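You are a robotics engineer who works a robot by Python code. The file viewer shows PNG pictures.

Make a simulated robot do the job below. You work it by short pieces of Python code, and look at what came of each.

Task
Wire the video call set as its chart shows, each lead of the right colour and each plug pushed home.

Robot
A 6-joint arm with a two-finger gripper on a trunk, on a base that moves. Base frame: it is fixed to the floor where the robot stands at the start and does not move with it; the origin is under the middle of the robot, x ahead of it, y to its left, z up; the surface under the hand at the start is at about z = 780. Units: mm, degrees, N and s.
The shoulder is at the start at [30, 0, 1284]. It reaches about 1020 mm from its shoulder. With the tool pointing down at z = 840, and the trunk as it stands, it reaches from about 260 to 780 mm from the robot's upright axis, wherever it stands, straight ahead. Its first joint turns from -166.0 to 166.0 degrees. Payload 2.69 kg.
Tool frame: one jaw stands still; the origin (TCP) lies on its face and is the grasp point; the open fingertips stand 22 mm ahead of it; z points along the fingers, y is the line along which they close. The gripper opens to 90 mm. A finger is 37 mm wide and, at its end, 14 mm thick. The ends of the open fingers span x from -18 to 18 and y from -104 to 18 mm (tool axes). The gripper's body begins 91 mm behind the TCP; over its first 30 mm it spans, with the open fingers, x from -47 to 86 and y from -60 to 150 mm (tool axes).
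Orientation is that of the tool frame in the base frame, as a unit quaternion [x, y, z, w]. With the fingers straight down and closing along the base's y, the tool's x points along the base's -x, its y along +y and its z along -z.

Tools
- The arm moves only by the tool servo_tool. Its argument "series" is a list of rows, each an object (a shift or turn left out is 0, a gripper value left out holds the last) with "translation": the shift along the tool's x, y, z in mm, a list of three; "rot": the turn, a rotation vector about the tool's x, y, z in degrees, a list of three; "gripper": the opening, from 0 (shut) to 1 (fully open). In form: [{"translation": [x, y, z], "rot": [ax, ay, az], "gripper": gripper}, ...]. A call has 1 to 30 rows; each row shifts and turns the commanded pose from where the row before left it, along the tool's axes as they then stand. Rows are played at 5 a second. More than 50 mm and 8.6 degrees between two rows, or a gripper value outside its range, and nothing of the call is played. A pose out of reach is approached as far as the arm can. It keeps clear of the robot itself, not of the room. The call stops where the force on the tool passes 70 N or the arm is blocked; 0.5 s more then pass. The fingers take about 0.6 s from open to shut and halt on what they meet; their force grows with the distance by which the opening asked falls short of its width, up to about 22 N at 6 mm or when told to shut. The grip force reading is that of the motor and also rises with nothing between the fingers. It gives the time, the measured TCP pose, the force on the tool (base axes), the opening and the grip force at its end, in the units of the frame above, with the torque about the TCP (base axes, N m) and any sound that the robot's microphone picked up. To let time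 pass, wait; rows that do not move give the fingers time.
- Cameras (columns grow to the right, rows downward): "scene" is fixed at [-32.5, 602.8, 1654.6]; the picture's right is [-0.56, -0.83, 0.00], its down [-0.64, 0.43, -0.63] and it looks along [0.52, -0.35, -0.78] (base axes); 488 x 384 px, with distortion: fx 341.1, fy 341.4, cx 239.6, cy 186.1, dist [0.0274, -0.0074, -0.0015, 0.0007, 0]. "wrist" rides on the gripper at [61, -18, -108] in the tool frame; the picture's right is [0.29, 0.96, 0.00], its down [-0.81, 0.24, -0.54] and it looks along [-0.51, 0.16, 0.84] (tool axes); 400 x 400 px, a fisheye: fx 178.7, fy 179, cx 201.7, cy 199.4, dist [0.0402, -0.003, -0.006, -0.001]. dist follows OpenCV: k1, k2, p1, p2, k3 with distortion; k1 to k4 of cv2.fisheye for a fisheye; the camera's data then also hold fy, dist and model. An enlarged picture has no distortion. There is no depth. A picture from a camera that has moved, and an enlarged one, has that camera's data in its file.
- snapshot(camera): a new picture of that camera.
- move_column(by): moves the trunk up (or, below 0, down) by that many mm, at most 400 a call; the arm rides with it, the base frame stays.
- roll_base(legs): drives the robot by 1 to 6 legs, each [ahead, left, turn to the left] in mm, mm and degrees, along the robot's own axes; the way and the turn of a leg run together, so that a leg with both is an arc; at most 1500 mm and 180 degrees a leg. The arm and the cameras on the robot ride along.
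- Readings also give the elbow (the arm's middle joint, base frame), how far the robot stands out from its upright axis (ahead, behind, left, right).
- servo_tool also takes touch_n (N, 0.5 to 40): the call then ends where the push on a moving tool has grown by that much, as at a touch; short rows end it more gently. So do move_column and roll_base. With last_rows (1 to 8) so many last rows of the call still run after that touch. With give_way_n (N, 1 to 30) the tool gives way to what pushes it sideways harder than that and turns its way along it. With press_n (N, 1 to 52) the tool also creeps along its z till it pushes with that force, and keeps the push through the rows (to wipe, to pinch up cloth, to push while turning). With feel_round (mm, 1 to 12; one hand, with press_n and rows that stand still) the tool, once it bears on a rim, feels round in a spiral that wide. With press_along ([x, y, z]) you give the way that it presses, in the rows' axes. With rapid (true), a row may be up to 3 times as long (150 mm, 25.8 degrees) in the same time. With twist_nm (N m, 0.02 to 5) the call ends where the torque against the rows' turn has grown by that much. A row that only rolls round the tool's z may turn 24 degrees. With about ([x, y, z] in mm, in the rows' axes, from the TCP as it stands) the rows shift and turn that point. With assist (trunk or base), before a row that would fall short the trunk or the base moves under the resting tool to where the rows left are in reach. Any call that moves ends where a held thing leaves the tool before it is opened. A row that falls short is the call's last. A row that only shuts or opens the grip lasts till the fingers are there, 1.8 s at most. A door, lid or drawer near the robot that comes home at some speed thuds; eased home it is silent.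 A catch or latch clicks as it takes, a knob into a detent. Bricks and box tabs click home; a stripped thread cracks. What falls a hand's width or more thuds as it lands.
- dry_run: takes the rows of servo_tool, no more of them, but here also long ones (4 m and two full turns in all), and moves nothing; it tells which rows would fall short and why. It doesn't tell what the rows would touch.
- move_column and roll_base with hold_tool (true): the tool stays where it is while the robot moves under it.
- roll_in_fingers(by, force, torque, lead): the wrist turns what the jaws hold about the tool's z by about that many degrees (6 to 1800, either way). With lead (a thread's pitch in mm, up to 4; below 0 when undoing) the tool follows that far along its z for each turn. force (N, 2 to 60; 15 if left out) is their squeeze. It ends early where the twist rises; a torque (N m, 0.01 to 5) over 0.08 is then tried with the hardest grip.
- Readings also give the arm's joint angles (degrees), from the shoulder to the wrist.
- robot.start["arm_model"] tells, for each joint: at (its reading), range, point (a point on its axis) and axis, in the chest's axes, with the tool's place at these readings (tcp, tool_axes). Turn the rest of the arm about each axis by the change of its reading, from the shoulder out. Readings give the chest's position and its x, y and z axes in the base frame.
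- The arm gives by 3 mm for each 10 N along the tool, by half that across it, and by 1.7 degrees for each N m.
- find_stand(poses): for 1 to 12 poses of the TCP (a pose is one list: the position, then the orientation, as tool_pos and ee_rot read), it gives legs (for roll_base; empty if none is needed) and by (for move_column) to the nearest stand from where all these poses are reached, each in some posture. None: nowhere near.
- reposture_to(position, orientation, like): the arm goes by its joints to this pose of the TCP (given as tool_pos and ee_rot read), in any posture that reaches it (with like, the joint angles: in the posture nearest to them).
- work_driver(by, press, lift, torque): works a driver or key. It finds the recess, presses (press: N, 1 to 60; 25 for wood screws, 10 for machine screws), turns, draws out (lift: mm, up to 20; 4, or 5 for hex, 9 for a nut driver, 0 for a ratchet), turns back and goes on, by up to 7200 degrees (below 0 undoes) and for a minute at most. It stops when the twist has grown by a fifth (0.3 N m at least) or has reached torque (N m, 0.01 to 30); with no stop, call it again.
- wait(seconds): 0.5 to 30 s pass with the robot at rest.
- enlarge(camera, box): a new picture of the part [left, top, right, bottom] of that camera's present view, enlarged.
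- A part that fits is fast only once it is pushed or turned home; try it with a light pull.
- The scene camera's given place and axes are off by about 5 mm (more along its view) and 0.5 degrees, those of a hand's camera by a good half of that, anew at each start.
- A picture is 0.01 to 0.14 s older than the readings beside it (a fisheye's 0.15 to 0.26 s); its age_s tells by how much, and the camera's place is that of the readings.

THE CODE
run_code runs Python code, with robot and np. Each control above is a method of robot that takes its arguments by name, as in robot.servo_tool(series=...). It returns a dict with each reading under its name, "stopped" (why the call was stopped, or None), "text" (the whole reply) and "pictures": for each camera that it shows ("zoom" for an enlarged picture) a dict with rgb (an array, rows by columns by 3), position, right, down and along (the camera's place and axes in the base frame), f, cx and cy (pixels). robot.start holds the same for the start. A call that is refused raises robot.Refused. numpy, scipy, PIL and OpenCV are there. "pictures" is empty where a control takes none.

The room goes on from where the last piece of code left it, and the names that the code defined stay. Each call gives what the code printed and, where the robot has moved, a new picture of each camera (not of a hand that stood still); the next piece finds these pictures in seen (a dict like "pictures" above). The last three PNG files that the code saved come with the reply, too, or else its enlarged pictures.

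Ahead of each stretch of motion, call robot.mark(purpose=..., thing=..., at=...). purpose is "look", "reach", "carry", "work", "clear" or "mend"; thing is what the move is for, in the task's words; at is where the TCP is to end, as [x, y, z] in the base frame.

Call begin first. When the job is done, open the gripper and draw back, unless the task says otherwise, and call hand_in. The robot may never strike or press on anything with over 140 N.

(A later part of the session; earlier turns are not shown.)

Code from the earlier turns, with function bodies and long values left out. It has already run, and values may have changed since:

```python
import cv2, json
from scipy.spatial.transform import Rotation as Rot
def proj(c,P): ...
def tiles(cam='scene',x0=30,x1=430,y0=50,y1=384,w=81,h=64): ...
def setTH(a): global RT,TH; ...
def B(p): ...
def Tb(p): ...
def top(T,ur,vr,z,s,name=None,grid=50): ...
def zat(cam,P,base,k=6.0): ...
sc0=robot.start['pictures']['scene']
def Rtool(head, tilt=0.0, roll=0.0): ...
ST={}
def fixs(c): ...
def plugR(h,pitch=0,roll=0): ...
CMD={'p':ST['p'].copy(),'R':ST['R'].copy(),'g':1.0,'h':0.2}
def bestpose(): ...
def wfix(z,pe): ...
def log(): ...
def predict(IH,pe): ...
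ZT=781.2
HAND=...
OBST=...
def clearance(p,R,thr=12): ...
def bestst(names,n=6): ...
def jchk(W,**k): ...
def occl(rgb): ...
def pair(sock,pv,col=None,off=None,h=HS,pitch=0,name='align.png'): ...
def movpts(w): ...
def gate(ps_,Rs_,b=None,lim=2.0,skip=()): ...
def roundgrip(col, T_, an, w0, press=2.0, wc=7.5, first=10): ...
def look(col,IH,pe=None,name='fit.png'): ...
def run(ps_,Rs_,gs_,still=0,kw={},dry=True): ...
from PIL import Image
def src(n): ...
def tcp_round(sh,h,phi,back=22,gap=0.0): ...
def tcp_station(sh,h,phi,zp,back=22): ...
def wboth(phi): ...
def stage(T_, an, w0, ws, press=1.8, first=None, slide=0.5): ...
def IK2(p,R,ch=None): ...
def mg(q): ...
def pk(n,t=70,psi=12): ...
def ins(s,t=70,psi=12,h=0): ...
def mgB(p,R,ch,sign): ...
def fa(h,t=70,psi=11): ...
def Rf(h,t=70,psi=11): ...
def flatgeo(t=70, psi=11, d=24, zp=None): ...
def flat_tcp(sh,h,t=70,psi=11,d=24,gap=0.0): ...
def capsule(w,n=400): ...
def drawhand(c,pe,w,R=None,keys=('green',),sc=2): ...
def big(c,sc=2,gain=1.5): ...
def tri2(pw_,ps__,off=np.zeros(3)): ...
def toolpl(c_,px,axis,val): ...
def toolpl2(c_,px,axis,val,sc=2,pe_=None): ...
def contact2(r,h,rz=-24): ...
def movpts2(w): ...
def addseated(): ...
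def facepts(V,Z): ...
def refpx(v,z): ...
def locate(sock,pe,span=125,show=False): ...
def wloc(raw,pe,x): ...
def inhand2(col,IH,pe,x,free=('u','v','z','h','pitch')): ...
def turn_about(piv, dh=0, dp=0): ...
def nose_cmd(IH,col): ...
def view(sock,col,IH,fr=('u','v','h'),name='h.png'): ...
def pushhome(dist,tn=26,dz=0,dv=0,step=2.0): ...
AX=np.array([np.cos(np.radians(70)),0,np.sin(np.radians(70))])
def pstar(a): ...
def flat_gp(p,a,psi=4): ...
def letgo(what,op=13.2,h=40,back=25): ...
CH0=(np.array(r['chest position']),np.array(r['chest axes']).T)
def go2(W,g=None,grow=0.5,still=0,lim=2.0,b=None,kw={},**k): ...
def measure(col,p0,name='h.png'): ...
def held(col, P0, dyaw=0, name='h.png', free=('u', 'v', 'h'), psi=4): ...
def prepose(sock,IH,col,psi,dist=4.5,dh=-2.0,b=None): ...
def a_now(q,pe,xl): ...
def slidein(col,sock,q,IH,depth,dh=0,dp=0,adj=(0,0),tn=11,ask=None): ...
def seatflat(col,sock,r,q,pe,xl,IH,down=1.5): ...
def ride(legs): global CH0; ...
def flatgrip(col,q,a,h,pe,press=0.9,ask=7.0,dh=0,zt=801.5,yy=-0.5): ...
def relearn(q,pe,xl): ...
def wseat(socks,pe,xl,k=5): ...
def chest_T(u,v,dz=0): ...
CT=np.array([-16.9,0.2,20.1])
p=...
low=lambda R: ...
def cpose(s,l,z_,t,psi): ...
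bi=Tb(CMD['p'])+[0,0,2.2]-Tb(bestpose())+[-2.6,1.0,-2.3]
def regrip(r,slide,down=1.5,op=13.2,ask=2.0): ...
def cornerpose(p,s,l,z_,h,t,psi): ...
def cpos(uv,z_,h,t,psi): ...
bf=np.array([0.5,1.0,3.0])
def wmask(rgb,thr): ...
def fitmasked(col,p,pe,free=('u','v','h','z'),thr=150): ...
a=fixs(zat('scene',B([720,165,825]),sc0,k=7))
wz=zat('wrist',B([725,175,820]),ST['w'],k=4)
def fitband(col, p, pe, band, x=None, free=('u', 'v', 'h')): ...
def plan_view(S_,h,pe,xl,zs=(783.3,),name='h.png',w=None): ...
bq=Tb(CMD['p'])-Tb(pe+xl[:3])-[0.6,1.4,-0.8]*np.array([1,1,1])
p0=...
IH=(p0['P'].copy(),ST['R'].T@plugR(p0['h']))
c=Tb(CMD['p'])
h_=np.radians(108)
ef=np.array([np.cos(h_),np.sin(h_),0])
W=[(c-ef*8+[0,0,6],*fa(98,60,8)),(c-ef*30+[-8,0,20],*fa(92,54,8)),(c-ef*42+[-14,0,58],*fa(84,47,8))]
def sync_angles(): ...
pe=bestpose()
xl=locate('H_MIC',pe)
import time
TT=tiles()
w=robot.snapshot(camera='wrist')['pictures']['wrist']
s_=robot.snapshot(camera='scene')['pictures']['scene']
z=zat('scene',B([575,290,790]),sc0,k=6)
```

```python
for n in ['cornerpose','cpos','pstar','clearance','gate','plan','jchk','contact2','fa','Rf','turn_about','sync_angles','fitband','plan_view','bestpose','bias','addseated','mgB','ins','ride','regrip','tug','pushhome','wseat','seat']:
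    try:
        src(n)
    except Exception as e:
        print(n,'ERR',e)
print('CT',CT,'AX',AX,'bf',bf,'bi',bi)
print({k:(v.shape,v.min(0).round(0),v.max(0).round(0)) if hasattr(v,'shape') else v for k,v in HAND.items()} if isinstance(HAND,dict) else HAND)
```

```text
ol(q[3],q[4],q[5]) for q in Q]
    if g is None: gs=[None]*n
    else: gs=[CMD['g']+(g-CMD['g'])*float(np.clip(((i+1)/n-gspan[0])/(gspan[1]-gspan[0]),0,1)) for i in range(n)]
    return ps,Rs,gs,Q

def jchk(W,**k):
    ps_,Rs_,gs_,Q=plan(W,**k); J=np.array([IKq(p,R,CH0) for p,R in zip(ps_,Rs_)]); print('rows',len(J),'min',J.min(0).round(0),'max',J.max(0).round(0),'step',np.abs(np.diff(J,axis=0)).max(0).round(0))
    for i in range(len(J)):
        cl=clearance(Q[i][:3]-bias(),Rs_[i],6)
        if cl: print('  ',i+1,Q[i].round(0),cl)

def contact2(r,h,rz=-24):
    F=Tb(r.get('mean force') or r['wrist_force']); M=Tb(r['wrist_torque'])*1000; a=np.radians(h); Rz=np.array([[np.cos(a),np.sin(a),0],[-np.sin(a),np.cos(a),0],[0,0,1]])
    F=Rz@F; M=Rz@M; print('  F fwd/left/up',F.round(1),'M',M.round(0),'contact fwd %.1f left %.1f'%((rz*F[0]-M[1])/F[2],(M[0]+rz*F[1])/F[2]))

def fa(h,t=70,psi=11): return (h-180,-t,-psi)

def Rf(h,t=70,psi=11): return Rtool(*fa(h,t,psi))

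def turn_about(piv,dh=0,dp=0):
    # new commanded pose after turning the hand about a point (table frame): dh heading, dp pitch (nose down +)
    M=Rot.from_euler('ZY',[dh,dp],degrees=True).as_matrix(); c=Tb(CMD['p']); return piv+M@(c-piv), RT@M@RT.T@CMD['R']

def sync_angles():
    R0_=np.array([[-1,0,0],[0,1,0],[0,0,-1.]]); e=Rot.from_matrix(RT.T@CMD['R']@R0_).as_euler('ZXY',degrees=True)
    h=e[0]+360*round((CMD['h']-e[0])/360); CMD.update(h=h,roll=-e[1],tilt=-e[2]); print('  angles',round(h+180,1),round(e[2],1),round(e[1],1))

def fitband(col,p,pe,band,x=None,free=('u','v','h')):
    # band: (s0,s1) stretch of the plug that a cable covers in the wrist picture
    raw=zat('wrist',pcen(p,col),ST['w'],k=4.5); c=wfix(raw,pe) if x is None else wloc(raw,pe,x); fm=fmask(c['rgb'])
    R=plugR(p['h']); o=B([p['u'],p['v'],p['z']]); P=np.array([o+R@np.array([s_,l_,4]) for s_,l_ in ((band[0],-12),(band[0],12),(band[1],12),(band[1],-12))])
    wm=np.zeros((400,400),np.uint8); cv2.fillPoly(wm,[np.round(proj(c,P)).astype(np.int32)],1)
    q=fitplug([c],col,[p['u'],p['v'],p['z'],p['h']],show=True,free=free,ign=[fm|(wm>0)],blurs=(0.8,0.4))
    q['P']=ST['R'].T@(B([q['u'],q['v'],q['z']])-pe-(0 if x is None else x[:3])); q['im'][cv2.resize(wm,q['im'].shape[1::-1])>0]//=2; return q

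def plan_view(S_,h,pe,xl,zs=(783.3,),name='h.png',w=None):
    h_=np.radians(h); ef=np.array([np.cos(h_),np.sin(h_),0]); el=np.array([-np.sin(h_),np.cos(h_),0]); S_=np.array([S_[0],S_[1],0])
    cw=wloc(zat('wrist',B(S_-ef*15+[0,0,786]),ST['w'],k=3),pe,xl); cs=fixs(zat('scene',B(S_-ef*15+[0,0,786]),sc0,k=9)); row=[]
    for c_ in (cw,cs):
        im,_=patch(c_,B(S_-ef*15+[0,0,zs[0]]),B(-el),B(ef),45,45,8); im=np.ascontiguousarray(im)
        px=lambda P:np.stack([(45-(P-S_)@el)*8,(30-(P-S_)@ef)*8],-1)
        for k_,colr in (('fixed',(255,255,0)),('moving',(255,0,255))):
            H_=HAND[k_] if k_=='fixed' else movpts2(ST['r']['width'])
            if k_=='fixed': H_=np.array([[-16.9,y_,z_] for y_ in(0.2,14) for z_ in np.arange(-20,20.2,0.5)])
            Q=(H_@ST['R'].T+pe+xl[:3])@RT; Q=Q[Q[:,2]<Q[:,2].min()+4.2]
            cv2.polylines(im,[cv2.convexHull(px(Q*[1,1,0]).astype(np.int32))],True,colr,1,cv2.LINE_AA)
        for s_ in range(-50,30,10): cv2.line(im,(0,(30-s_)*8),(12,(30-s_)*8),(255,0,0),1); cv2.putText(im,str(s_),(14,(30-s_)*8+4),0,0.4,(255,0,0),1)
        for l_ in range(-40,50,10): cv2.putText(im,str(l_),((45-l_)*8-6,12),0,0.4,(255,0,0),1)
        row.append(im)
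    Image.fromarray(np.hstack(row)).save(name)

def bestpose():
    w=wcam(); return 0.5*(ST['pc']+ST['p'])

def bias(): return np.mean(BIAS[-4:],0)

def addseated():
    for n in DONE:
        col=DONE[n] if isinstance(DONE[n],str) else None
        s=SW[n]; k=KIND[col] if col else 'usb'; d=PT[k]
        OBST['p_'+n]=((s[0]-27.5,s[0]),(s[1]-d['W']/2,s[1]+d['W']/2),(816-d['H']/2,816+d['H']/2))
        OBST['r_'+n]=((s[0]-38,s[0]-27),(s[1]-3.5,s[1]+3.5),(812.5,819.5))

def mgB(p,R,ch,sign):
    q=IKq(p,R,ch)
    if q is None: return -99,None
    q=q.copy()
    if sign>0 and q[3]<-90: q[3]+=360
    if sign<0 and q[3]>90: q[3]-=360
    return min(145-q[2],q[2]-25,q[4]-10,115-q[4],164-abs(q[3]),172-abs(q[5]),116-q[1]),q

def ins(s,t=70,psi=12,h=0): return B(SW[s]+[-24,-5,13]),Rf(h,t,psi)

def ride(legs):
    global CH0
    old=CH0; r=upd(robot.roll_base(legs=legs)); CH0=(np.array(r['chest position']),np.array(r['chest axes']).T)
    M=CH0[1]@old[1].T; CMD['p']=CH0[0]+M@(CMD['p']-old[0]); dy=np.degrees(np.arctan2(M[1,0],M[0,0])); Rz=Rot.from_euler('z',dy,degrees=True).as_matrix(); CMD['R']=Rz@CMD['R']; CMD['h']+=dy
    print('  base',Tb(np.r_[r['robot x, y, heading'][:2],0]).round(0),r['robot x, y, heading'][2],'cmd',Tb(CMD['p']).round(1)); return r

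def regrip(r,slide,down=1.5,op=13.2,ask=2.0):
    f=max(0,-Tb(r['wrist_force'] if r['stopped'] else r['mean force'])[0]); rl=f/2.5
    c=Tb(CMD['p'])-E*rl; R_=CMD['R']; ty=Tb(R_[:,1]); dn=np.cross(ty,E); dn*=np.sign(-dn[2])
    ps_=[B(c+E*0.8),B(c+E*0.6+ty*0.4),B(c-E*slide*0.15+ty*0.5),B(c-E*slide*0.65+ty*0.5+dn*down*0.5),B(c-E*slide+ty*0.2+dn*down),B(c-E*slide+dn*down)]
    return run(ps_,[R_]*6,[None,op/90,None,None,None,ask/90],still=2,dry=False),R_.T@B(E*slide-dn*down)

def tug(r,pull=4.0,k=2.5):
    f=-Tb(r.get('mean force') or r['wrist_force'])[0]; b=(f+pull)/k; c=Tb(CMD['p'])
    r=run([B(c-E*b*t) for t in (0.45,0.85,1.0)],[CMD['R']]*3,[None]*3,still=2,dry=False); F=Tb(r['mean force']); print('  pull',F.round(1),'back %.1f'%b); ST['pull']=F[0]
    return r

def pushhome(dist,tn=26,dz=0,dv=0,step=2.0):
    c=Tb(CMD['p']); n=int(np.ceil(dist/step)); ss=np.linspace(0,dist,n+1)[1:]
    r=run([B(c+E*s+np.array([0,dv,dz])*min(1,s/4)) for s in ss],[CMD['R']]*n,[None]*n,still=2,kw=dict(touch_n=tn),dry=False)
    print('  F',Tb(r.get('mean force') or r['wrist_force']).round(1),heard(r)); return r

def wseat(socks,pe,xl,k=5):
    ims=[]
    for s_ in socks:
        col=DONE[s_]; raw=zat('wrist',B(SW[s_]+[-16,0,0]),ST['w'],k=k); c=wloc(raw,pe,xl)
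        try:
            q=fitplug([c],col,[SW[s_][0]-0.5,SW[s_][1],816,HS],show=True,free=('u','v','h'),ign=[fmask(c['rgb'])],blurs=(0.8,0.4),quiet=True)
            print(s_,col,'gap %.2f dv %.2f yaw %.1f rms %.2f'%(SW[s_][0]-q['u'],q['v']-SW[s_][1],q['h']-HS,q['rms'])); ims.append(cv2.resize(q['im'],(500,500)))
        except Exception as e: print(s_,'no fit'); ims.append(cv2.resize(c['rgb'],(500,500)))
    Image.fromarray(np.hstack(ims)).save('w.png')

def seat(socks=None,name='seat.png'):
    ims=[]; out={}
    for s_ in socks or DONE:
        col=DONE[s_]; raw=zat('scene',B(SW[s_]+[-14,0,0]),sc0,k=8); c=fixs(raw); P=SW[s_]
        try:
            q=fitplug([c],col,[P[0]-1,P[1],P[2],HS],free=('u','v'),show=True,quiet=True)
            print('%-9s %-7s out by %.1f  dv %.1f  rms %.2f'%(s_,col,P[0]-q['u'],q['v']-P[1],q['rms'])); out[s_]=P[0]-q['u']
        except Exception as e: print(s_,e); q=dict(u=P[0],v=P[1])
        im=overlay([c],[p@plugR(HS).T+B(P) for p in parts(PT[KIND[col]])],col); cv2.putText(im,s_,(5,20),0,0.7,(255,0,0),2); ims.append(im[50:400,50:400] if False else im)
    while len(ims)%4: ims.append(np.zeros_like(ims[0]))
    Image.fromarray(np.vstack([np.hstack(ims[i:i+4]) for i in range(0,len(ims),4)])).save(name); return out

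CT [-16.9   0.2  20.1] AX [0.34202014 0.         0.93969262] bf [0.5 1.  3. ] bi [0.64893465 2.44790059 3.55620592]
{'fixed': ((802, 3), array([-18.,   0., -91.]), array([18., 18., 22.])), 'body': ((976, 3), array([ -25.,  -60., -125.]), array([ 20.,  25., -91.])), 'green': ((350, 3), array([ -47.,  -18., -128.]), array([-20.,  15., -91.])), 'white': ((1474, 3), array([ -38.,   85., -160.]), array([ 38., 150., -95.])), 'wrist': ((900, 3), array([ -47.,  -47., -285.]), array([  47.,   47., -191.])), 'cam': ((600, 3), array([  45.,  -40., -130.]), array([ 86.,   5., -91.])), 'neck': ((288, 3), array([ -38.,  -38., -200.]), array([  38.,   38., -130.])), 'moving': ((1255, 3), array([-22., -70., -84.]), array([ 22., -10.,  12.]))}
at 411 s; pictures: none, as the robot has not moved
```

```python
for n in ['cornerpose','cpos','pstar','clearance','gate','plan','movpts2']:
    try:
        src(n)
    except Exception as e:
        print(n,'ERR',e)
print(OBST)
print(pstar(19))
```

```text
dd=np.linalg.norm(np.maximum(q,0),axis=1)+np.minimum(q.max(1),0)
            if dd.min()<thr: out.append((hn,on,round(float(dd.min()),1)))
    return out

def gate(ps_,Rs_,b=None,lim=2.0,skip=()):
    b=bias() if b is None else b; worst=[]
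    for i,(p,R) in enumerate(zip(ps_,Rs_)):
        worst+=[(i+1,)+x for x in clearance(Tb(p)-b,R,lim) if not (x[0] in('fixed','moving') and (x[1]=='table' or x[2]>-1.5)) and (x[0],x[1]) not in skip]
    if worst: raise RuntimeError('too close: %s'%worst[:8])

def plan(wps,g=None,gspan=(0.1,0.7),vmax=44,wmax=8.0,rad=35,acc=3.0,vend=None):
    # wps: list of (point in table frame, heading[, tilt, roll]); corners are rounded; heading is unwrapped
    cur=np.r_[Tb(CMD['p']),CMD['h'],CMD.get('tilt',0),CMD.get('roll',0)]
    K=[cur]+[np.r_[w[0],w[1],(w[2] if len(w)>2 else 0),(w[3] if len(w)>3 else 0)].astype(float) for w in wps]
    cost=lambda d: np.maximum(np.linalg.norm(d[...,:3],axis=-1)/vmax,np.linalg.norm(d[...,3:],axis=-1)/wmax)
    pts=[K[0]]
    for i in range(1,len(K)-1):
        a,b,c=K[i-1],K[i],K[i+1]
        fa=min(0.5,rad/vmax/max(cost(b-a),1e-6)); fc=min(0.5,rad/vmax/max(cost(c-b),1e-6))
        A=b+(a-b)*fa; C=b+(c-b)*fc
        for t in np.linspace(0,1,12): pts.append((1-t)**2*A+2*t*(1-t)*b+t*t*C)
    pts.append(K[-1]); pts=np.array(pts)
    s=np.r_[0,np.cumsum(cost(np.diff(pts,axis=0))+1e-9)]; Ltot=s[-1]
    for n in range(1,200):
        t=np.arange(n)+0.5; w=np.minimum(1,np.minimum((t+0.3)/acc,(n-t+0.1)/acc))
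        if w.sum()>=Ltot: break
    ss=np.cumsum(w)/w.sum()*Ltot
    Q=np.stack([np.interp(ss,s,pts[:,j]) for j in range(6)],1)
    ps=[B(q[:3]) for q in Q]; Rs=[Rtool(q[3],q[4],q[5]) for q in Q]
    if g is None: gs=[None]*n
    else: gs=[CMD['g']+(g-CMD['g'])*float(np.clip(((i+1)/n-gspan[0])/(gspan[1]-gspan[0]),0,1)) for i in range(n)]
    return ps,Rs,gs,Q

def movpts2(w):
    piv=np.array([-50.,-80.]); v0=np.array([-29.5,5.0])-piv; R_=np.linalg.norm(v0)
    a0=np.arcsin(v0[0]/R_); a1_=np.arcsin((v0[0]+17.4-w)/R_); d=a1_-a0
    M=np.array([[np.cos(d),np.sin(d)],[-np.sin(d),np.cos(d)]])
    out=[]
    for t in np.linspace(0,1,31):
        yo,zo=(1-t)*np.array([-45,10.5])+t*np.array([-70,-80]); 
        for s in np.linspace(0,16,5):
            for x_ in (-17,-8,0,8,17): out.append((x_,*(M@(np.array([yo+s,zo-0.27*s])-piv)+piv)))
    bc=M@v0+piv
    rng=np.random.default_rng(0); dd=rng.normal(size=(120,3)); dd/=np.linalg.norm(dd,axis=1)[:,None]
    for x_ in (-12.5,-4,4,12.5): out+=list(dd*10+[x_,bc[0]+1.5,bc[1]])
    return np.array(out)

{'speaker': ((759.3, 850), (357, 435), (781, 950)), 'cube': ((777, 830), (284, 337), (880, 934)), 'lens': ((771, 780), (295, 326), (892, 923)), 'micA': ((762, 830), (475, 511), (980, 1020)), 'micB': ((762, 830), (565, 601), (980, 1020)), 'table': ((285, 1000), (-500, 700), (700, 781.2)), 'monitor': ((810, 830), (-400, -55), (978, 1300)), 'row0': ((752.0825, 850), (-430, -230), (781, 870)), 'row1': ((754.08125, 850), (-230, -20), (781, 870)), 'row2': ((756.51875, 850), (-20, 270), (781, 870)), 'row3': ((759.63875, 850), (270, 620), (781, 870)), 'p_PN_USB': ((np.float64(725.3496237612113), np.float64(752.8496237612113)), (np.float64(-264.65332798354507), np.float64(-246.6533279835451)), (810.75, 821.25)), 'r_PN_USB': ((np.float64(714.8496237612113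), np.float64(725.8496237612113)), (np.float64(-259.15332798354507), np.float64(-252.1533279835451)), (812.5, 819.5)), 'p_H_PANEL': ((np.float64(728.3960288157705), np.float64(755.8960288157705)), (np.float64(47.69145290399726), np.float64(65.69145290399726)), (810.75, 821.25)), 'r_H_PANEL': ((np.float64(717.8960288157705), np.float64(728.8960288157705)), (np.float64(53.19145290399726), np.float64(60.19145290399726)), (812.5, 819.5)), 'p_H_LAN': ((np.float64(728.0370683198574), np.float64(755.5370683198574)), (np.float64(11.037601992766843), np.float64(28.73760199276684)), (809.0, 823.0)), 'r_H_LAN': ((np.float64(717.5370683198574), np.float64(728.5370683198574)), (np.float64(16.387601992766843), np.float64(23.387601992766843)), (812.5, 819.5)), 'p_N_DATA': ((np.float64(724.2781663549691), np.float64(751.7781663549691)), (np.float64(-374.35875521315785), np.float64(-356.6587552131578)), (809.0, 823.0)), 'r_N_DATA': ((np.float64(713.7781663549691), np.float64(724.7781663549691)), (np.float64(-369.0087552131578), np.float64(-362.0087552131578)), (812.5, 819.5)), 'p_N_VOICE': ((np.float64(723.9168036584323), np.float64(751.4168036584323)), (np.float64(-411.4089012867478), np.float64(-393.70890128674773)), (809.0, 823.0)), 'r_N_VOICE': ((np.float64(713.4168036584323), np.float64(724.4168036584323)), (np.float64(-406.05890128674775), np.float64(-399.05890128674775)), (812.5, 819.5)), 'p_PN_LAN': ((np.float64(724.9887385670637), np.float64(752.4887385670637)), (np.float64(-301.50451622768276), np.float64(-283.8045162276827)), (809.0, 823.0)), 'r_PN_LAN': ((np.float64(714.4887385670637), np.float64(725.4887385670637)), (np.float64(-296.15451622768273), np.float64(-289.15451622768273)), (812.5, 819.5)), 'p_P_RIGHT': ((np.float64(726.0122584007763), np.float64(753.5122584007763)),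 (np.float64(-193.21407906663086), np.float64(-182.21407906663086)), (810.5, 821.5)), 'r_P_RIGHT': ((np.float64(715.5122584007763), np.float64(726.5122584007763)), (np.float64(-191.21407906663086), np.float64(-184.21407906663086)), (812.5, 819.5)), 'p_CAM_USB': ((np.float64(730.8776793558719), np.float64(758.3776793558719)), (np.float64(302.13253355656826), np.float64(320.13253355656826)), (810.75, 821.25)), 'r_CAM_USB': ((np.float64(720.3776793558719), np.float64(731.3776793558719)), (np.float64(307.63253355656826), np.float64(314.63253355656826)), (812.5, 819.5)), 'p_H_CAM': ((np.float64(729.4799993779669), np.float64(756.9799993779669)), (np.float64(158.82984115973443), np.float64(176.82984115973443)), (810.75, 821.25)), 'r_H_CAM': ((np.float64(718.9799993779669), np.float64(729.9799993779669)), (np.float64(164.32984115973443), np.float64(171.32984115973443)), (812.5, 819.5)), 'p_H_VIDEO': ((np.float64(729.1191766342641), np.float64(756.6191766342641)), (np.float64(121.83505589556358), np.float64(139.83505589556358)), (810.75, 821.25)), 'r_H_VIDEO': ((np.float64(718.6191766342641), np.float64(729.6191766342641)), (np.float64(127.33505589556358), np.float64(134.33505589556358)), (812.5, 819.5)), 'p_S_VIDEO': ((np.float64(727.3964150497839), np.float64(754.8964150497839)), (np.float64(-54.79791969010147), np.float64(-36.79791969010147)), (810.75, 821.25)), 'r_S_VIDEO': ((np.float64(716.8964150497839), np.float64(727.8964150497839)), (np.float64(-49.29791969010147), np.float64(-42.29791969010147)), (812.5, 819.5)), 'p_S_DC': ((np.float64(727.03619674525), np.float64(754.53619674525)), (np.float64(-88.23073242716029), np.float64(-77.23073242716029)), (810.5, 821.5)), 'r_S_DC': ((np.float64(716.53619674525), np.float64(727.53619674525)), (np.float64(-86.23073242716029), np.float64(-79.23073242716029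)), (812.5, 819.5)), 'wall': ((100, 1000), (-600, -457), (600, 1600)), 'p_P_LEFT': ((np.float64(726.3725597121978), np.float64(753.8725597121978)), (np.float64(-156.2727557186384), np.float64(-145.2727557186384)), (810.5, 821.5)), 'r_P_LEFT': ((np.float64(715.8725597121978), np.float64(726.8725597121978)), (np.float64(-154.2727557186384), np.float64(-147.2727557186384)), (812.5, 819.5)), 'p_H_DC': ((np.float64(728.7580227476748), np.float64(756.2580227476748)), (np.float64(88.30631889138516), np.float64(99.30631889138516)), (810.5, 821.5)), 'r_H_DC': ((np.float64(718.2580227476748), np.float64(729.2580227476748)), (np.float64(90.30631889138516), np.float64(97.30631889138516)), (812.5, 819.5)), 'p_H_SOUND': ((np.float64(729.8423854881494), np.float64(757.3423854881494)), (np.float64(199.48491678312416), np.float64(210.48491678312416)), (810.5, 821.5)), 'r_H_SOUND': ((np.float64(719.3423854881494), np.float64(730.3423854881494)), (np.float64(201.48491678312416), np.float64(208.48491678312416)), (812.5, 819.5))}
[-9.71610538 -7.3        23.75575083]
at 411 s; pictures: none, as the robot has not moved
```

```python
import inspect
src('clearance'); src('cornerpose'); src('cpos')
def gpose(u,v,h,t=70,psi=4,a=19): return np.array([u,v,ZT+5.5])-Tb(Rf(h,t,psi)@pstar(a))
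for (u,v) in [(572,289),(565,289),(560,260),(550,250),(570,250),(580,250),(590,250),(580,330),(585,385),(600,385)]:
    row=[]
    for h in (60,70,75,80,85,90,95,100,105,110):
        p=gpose(u,v,h); cl=[x for x in clearance(p,Rf(h,70,4),60) if x[0] not in('fixed','moving') and x[1]!='table']
        m=min([x[2] for x in cl]) if cl else 60
        mg,q=mgB(B(p),Rf(h,70,4),CH0,1)
        row.append('%d:%.0f/%.0f'%(h,m,mg))
    print((u,v),' '.join(row))
p=gpose(572,289,90); print(p,[x for x in clearance(p,Rf(90,70,4),60)])
```

```text
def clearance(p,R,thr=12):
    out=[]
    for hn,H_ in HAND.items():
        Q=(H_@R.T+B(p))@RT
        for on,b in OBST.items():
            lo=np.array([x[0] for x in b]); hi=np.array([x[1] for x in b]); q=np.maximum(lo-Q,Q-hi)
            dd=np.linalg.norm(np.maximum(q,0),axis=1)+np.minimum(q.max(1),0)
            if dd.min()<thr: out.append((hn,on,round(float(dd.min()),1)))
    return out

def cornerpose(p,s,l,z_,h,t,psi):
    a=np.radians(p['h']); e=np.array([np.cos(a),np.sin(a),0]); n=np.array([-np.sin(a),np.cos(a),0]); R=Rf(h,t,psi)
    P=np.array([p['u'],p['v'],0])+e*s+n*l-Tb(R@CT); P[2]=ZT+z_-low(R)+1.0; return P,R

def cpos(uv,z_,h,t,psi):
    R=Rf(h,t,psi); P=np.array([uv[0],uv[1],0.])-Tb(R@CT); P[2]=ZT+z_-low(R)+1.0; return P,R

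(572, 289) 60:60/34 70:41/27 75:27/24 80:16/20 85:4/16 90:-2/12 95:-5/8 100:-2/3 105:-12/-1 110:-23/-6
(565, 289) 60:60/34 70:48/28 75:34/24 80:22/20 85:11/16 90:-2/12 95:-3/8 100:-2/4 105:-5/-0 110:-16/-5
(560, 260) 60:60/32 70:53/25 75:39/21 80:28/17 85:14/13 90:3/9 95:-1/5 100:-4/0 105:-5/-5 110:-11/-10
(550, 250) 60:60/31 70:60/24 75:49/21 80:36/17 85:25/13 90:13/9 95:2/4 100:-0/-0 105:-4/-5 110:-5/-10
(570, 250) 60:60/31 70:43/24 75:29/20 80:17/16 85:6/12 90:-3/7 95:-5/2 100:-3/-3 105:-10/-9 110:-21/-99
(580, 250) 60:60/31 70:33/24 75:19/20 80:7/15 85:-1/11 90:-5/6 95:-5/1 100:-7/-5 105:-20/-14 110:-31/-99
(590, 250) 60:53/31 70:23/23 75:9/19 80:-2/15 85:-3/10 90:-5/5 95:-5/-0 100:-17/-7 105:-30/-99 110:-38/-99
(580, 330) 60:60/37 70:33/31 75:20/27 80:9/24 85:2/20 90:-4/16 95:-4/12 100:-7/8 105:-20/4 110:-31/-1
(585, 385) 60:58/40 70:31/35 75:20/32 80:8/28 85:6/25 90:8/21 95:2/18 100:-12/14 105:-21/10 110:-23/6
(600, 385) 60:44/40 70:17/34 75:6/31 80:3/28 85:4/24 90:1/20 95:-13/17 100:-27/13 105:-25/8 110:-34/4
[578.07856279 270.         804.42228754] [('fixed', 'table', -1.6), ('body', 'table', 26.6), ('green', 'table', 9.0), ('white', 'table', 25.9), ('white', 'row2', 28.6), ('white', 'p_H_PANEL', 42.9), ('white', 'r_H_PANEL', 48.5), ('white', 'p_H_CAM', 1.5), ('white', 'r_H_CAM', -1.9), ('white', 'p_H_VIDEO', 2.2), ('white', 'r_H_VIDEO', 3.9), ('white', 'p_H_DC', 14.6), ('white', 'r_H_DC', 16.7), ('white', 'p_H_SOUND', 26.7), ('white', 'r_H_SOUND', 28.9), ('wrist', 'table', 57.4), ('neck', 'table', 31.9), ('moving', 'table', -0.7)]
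at 411 s; pictures: none, as the robot has not moved
```

```python
from scipy.optimize import minimize
from scipy.interpolate import splprep, splev
def mkcable(pts,ds=7.0):
    tck,_=splprep(np.array(pts).T,s=0); t=np.linspace(0,1,2000); P=np.array(splev(t,tck)).T; s=np.r_[0,np.cumsum(np.linalg.norm(np.diff(P,axis=0),axis=1))]
    n=int(round(s[-1]/ds)); ss=np.linspace(0,s[-1],n+1); return np.stack([np.interp(ss,s,P[:,j]) for j in (0,1)],1),s[-1]/n
def simc(X,ds,path,idx,Wp=150,mu=0.6,EI=1.1e5,npl=6,stick=True):
    X=X.copy(); n=len(X); w=np.full(n,ds*mu); w[:14]=0; w[14]=mu*50; w[-npl:-1]+=mu*Wp/(npl-1)
    kb=np.full(n-2,EI/ds**3); kb[-(npl-1):]*=60; ks=4000.
    def En(x,X0,f):
        Y=x.reshape(-1,2); g=np.zeros_like(Y); d=np.diff(Y,axis=0); l=np.linalg.norm(d,axis=1); e=0.5*ks*((l-ds)**2).sum(); t=ks*((l-ds)/l)[:,None]*d; g[1:]+=t; g[:-1]-=t
        c=Y[2:]-2*Y[1:-1]+Y[:-2]; e+=0.5*(kb*(c**2).sum(1)).sum(); t=kb[:,None]*c; g[2:]+=t; g[1:-1]-=2*t; g[:-2]+=t
        m=Y-X0; r=np.sqrt((m**2).sum(1)+0.02**2); e+=(w*r).sum(); g+=(w/r)[:,None]*m
        m=Y[:2]-X0[:2]; e+=0.5*1e4*(m**2).sum(); g[:2]+=1e4*m
        if f is not None: m=Y[idx]-f; e+=0.5*2e3*(m**2).sum(); g[idx]+=2e3*m
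        return e,g.ravel()
    out=[]
    for f in list(path)+[None]*3:
        X=minimize(En,X.ravel(),args=(X.copy(),f),jac=True,method='L-BFGS-B',options=dict(maxiter=1500,maxfun=3000,ftol=1e-13)).x.reshape(-1,2); out.append(X)
    return out
pts=[(720,205),(680,201),(640,194),(600,182),(560,175),(535,162),(525,135),(540,108),(570,103),(594,125),(601,165),(597,220),(585.7,251),(572,289)]
X0,ds=mkcable(pts); print(len(X0),ds*(len(X0)-1))
t0=time.time(); R0=simc(X0,ds,[],0)[-1]; print(time.time()-t0, R0[-1], np.degrees(np.arctan2(*(R0[-1]-R0[-4])[::-1])))
SIM={}
for nm,(v0,end) in {'a':(228,(531,200)),'b':(215,(525,195)),'c':(235,(520,190)),'d':(200,(520,190))}.items():
    i=len(R0)-20+np.argmin(np.abs(R0[-20:,1]-v0)); path=np.linspace(R0[i],end,16)[1:]
    o=simc(R0,ds,path,i); SIM[nm]=o
    print(nm,[(x[-1].round(0),round(np.degrees(np.arctan2(*(x[-1]-x[-4])[::-1])))) for x in (o[-4],o[-1])],round(time.time()-t0,1))
ims=[]
for nm,o in SIM.items():
    im=top(TT,(440,740),(60,360),790,1.6).copy(); px=lambda X:np.stack([(360-X[:,1])*1.6,(740-X[:,0])*1.6],1).astype(np.int32)
    for X,c in ((R0,(255,255,0)),(o[-4],(255,128,0)),(o[-1],(0,0,255))): cv2.polylines(im,[px(X)],False,c,2,cv2.LINE_AA)
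    ims.append(im)
Image.fromarray(np.hstack(ims)).save('a.png')
```

```text
71 487.95310749764684
1.0410070419311523 [570.73193105 288.57503717] 111.49078858944355
a [(array([549., 260.]), 68), (array([535., 262.]), 103)] 7.4
b [(array([561., 261.]), 53), (array([549., 268.]), 83)] 12.2
c [(array([518., 245.]), 89), (array([505., 243.]), 123)] 17.4
d [(array([569., 264.]), 47), (array([558., 271.]), 76)] 22.3
at 411 s; pictures: a.png
```

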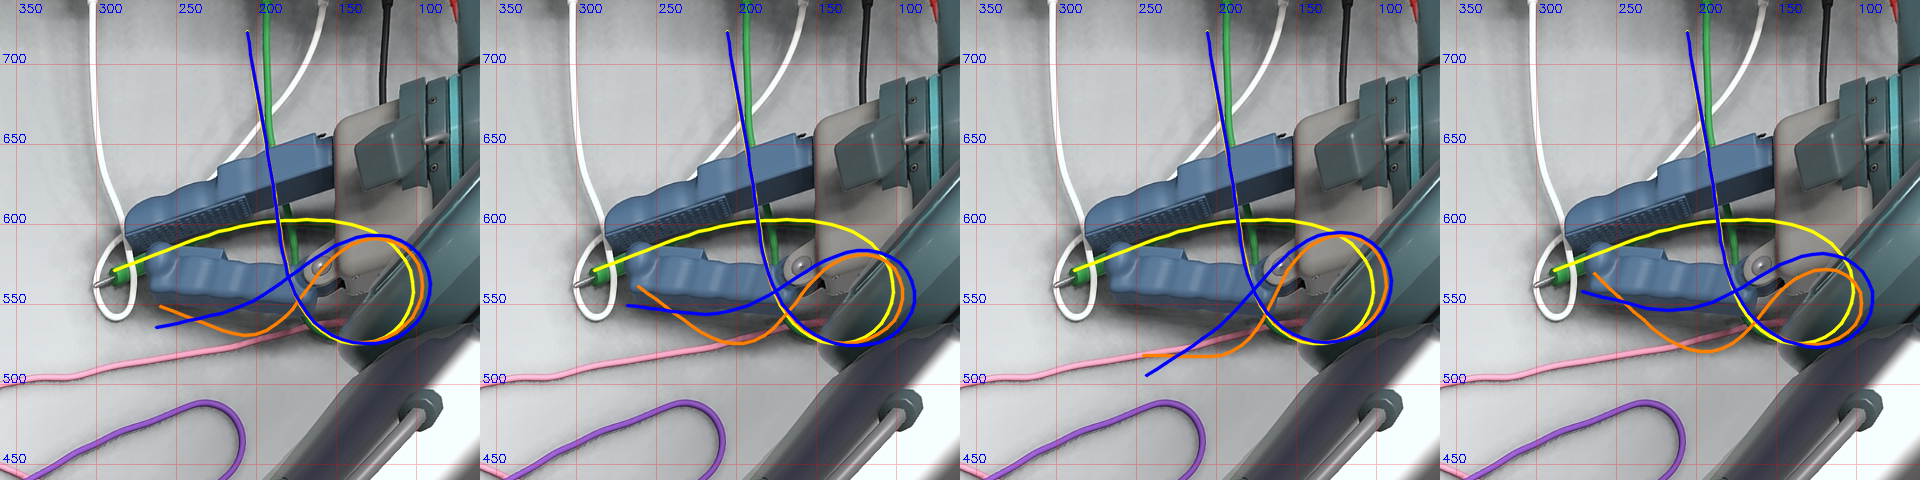

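```python
for nm,(v0,end,Wp) in {'a':(210,(508,190),150),'b':(210,(508,190),300),'c':(216,(505,195),300),'d':(204,(500,188),300)}.items():
    i=len(R0)-20+np.argmin(np.abs(R0[-20:,1]-v0)); path=np.linspace(R0[i],end,16)[1:]
    o=simc(R0,ds,path,i,Wp=Wp); SIM[nm]=o
    print(nm,R0[i].round(0),[(x[-1].round(0),round(np.degrees(np.arctan2(*(x[-1]-x[-4])[::-1])))) for x in (o[-4],o[-1])])
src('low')
cur=Tb(CMD['p']); print('cmd-read',(cur-Tb(ST['p'])).round(1),'corner now',(Tb(bestpose())+Tb(ST['R']@CT)).round(1))
bR=np.array([0.6,1.5,3.2])
W=[]
for uv,z_,h,t,ps in [((594,255),15,91,60,6),((606,218),12,82,63,4.5),((607,211),4,80,64,4)]:
    P,R=cpos(uv,z_,h,t,ps); W.append((P+bR,*fa(h,t,ps))); print(P.round(1),clearance(P,R,12),mgB(B(P),R,CH0,1)[0])
jchk(W,vmax=22,rad=15)
for uv,h in [((607,211),80),((560,201),80),((508,190),80)]:
    P,R=cpos(uv,0,h,64,4); print(P.round(1),clearance(P,R,10),mgB(B(P),R,CH0,1))
    Q=(movpts2(14)@R.T+B(P))@RT; k=Q[:,2].argmin(); print('   moving low',Q[k].round(1), 'corner',(P+Tb(R@CT)).round(1))
```

```text
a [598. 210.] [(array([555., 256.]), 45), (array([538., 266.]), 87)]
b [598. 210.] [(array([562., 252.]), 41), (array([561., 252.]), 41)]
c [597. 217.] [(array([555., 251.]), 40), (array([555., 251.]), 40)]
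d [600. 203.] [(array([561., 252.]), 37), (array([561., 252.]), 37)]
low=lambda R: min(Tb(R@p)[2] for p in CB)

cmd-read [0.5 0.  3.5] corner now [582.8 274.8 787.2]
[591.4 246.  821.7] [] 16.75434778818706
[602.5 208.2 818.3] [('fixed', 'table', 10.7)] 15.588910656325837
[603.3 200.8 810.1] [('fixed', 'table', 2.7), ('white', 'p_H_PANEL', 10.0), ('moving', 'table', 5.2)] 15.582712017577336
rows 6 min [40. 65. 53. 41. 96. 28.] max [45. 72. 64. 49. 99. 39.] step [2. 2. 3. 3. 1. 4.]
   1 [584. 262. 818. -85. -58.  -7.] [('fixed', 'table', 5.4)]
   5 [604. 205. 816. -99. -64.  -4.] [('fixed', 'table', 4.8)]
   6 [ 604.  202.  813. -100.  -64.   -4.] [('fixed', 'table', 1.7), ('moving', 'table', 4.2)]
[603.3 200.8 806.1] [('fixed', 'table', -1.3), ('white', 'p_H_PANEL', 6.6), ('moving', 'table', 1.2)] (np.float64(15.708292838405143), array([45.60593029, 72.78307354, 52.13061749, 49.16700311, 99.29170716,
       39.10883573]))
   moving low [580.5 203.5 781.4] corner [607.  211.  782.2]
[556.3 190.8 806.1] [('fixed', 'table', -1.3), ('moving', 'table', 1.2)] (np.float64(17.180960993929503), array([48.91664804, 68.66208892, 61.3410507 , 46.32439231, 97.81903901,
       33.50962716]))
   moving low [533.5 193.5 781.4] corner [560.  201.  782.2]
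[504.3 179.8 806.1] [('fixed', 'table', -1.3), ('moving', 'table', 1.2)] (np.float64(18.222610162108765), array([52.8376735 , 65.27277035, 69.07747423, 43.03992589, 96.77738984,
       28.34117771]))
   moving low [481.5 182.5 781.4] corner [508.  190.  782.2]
at 411 s; pictures: none, as the robot has not moved
```

```python
W=[]
for uv,z_,h,t,ps in [((592,258),14,91,59,7),((606,219),12,80,60,5),((607,212),7,76,60,5)]:
    P,R=cpos(uv,z_,h,t,ps); W.append((P+bR,*fa(h,t,ps))); print(clearance(P,R,16))
P,R=cpos((607,212),0,76,60,5); print(clearance(P,R,20))
robot.mark(purpose='mend',thing='green lead caught in the white loop',at=[float(x) for x in B(P)])
r=go2(W,g=14.5,grow=0.0,still=1,vmax=22,rad=15,b=bR)
pe=bestpose(); print('corner',(Tb(pe)+Tb(ST['R']@CT)).round(1),r['width'])
TT=tiles(x0=130,x1=330,y0=140,y1=290)
im=top(TT,(440,740),(100,400),786,3.0)
cw=wfix(zat('wrist',B([595,230,784]),ST['w'],k=2.2),pe)
Image.fromarray(np.hstack([im,cv2.resize(cw['rgb'],(900,900))])).save('a.png')
```

```text
[('fixed', 'table', 12.6), ('moving', 'table', 15.3)]
[('fixed', 'table', 10.7), ('moving', 'table', 13.8)]
[('fixed', 'table', 5.7), ('moving', 'table', 8.8)]
[('fixed', 'table', -1.3), ('white', 'p_H_PANEL', 15.2), ('white', 'r_H_PANEL', 17.7), ('moving', 'table', 1.8)]
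t=412.7 tcp(T) [599.7 205.6 814.7] yaw/pitch/roll [-95.92  60.03   9.6 ] F(T) [-0.4 -0.  -0.5] M [-0.01  0.    0.01] w 14.6 gf 0.0 stop None
corner [604.3 214.2 788.7] 14.6
at 413 s; pictures: scene, wrist, a.png
```

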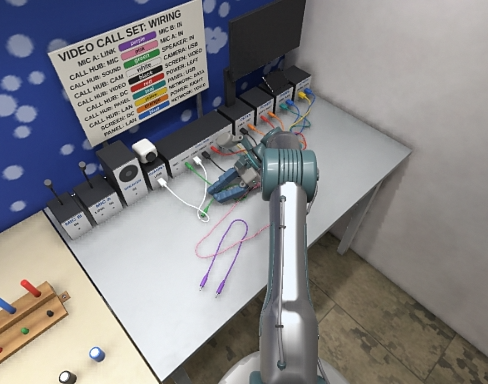

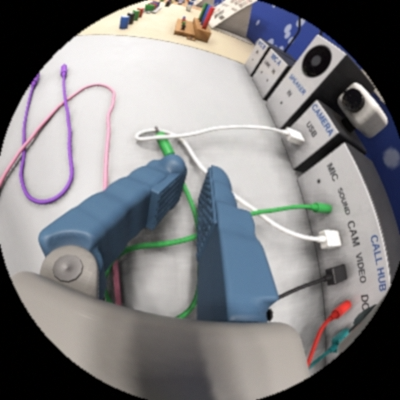

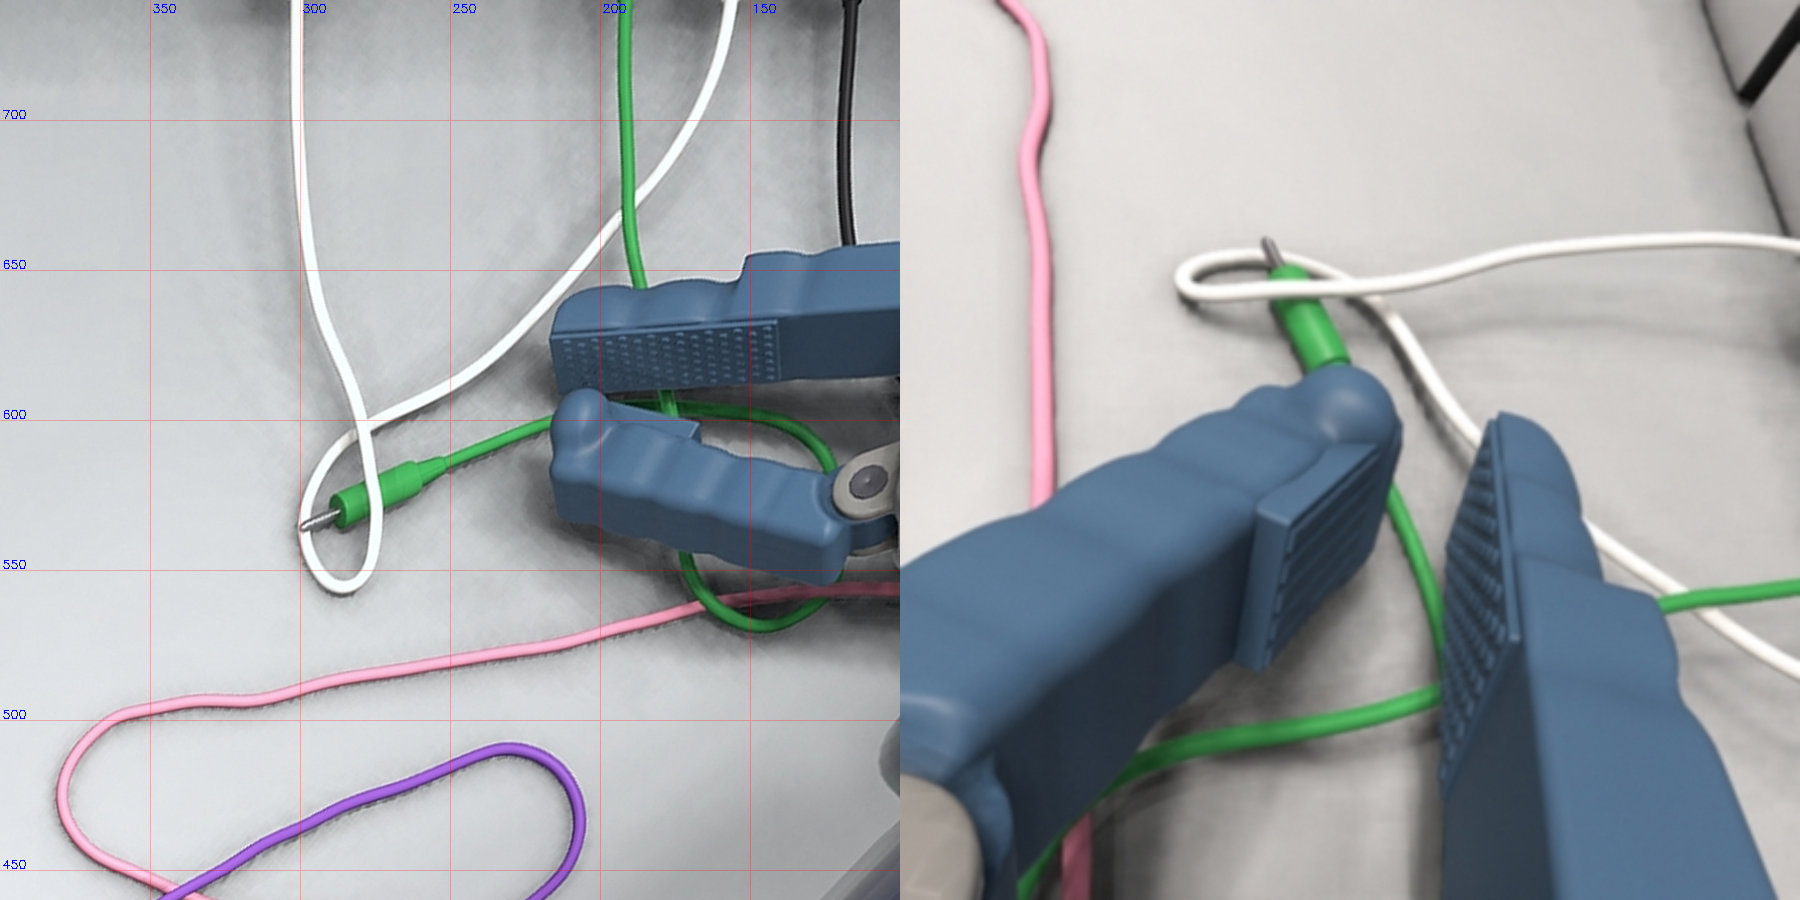

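```python
c=Tb(CMD['p']); R_=CMD['R']
r=run([B(c+[3,0,-2.0]),B(c+[4,0,-4.5]),B(c+[4,0,-6.5]),B(c+[4,0,-7.6])],[R_]*4,[None]*4,still=2,kw=dict(touch_n=10),dry=False); contact2(r,76)
print('corner',(Tb(bestpose())+Tb(ST['R']@CT)).round(1))
```

```text
t=414.1 tcp(T) [604.2 205.8 806.1] yaw/pitch/roll [-95.3   59.69  10.4 ] F(T) [ 0.3 -0.4 -0.7] M [0.03 0.06 0.02] w 14.6 gf 0.1 stop None
  F fwd/left/up [-0.1 -0.   0.1] M [ 62. -14.  20.] contact fwd 213.2 left 772.7
corner [609.4 214.  780.4]
at 414 s; pictures: scene, wrist
```

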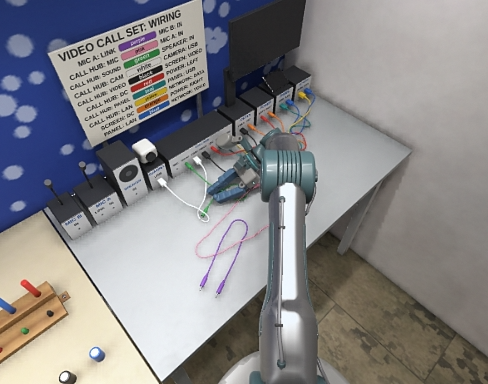

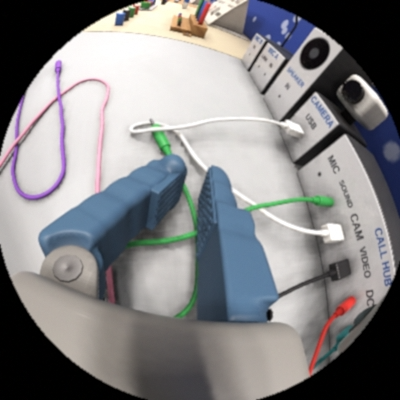

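```python
c=Tb(CMD['p'])
r=run([B(c+[0,0,-1.4]),B(c+[0,0,-2.4])],[R_]*2,[None]*2,still=2,dry=False); contact2(r,76)
fz=r['mean force'][2]
if fz<1.2:
    r=run([CMD['p']+[0,0,-1.0]],[R_],[None],still=2,dry=False); contact2(r,76); fz=r['mean force'][2]
print('corner',(Tb(bestpose())+Tb(ST['R']@CT)).round(1),fz)
if 1.2<=fz<8:
    c=Tb(CMD['p']); d=np.array([514-609.4,193-214,0])
    ss=[0.04,0.11,0.21,0.33,0.45,0.57,0.69,0.81,0.91,0.97,1.0]
    robot.mark(purpose='mend',thing='green lead caught in the white loop',at=[float(x) for x in B(c+d-bR)])
    r=run([B(c+d*s) for s in ss],[R_]*len(ss),[None]*len(ss),still=2,kw=dict(touch_n=14)); contact2(r,76)
    pe=bestpose(); print('corner',(Tb(pe)+Tb(ST['R']@CT)).round(1))
    TT=tiles(x0=130,x1=330,y0=140,y1=290)
    im=top(TT,(420,720),(100,400),786,3.0)
    cw=wfix(zat('wrist',B([530,220,784]),ST['w'],k=2.0),pe)
    Image.fromarray(np.hstack([im,cv2.resize(cw['rgb'],(900,900))])).save('a.png')
```

```text
t=415.0 tcp(T) [605.1 205.2 804.4] yaw/pitch/roll [-95.03  59.68  10.55] F(T) [ 1.5 -0.9  0.8] M [-0.02 -0.04 -0.02] w 14.6 gf 0.1 stop None
  F fwd/left/up [ 0.2 -0.9  2.2] M [-41.   6. -20.] contact fwd -5.4 left -8.9
corner [609.4 213.5 779.2] 2.19
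t=419.6 tcp(T) [507.7 184.2 804.8] yaw/pitch/roll [-95.46  59.71  10.12] F(T) [1.2 0.8 2.1] M [0.06 0.05 0.  ] w 13.8 gf 0.0 stop None
  F fwd/left/up [ 0.2 -1.3  2.2] M [ 64. -44.   0.] contact fwd 18.7 left 43.9
corner [512.5 192.7 780. ]
at 420 s; pictures: scene, wrist, a.png
```

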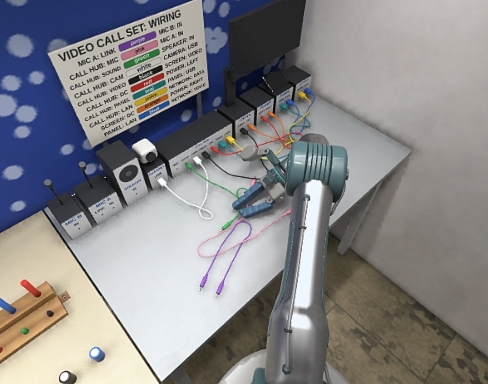

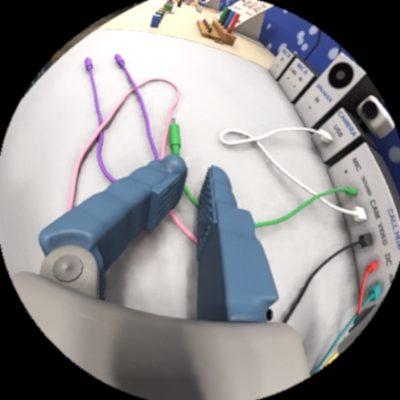

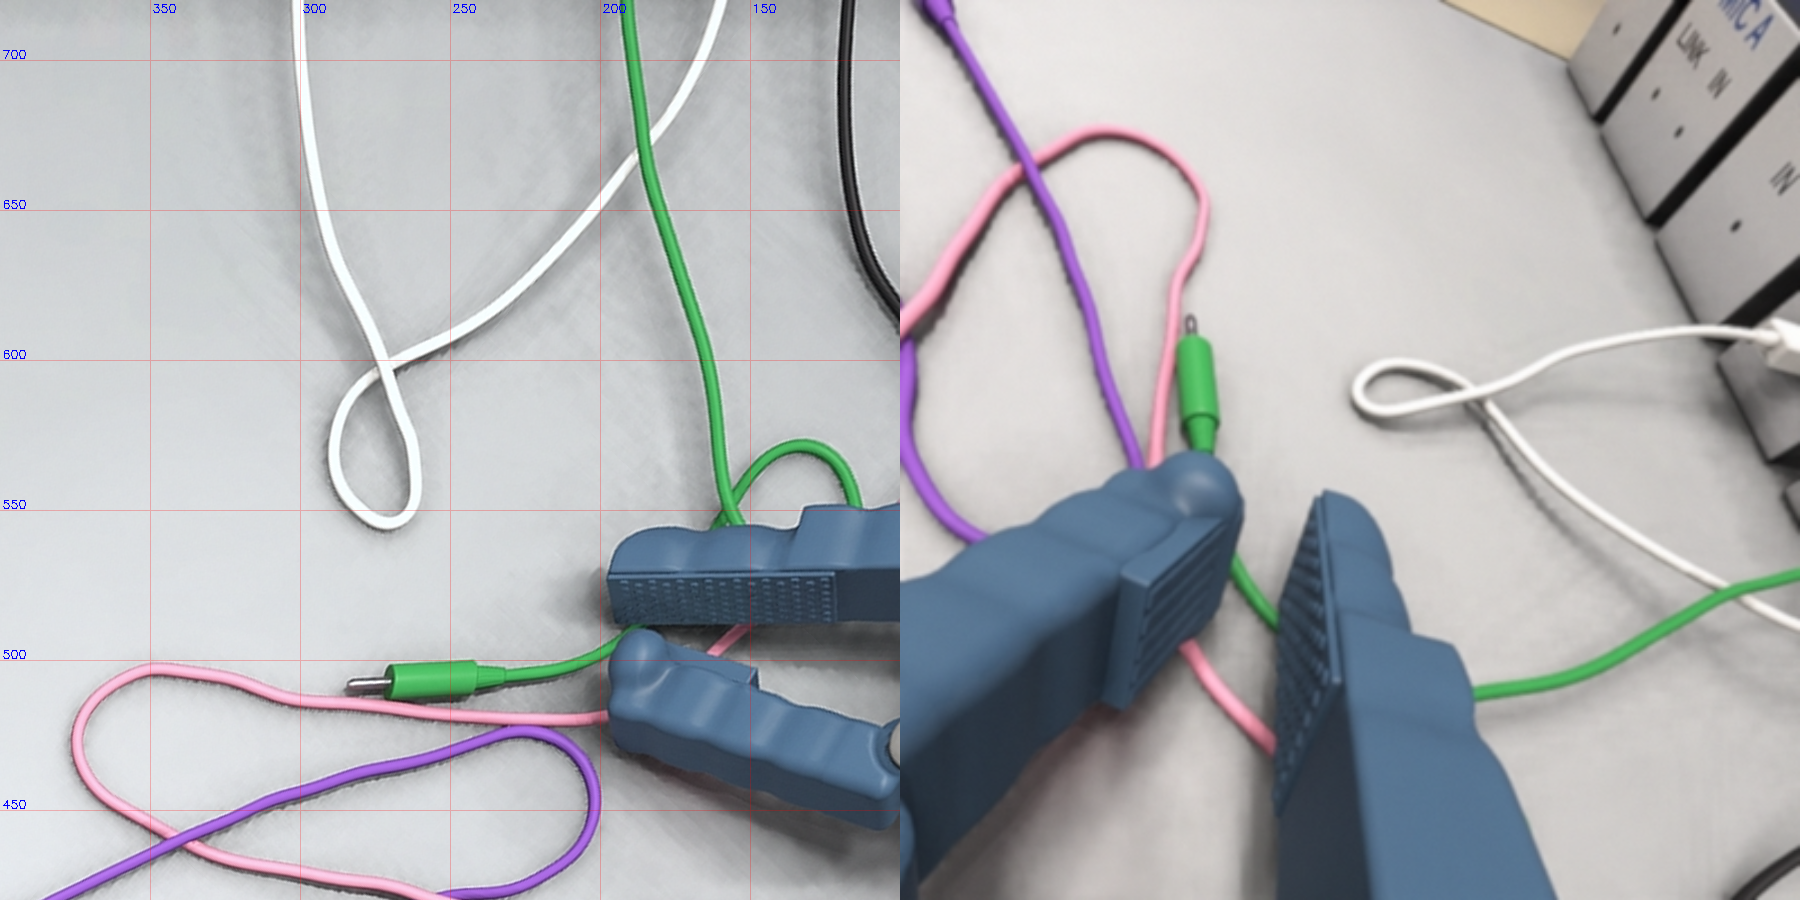

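```python
a=zat('scene',B([485,195,788]),sc0,k=12)
cw=zat('wrist',B([480,185,784]),ST['w'],k=3.5)
c=fixs(a); im=cv2.resize(big(a,1,1.6),None,fx=2,fy=2,interpolation=cv2.INTER_CUBIC)
Q=movpts2(13.8)@ST['R'].T+pe; Qt=Q@RT; low_=Q[Qt[:,2]<Qt[:,2].min()+4]
for p in proj(c,low_): cv2.circle(im,(int(p[0]*2),int(p[1]*2)),2,(255,255,0),-1)
Image.fromarray(np.hstack([im,cv2.resize(big(cw,1,1.4),(im.shape[0],im.shape[0]))])).save('a.png')
print((low_@RT).min(0),(low_@RT).max(0))
r=robot.wait(seconds=0.5); print(r['text'])
```

```text
[468.35633763 180.38484455 779.61904211] [490.90651635 194.68122747 783.51740096]
clock: 420.1
tool_pos: [473.8, 259.3, 804.7]
ee_rot: [0.625, 0.598, 0.396, -0.308]
wrist_force: [1.4, 0.2, 3.1]
mean force: [1.0, 0.83, 2.46]
wrist_torque: [0.0, -0.02, -0.03]
width: 13.8
finger_force: 0.0
joint angles: [53.0, 60.6, 0.0, 76.6, 44.6, 88.9, 27.2]
elbow: [241.1, 259.0, 1173.8]
trunk travel left (down, up): [-79.0, 461.0]
robot x, y, heading: [-55.3, 514.0, 8.5]
stands out: [624.0, 270.0, 270.0, 581.0]
chest position: [-53.8, 511.6, 1010.9]
chest axes: [[0.9891, 0.1475, -0.0026], [-0.1475, 0.9891, 0.0026], [0.003, -0.0022, 1.0]]
at 420 s; pictures: scene, wrist, a.png
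```

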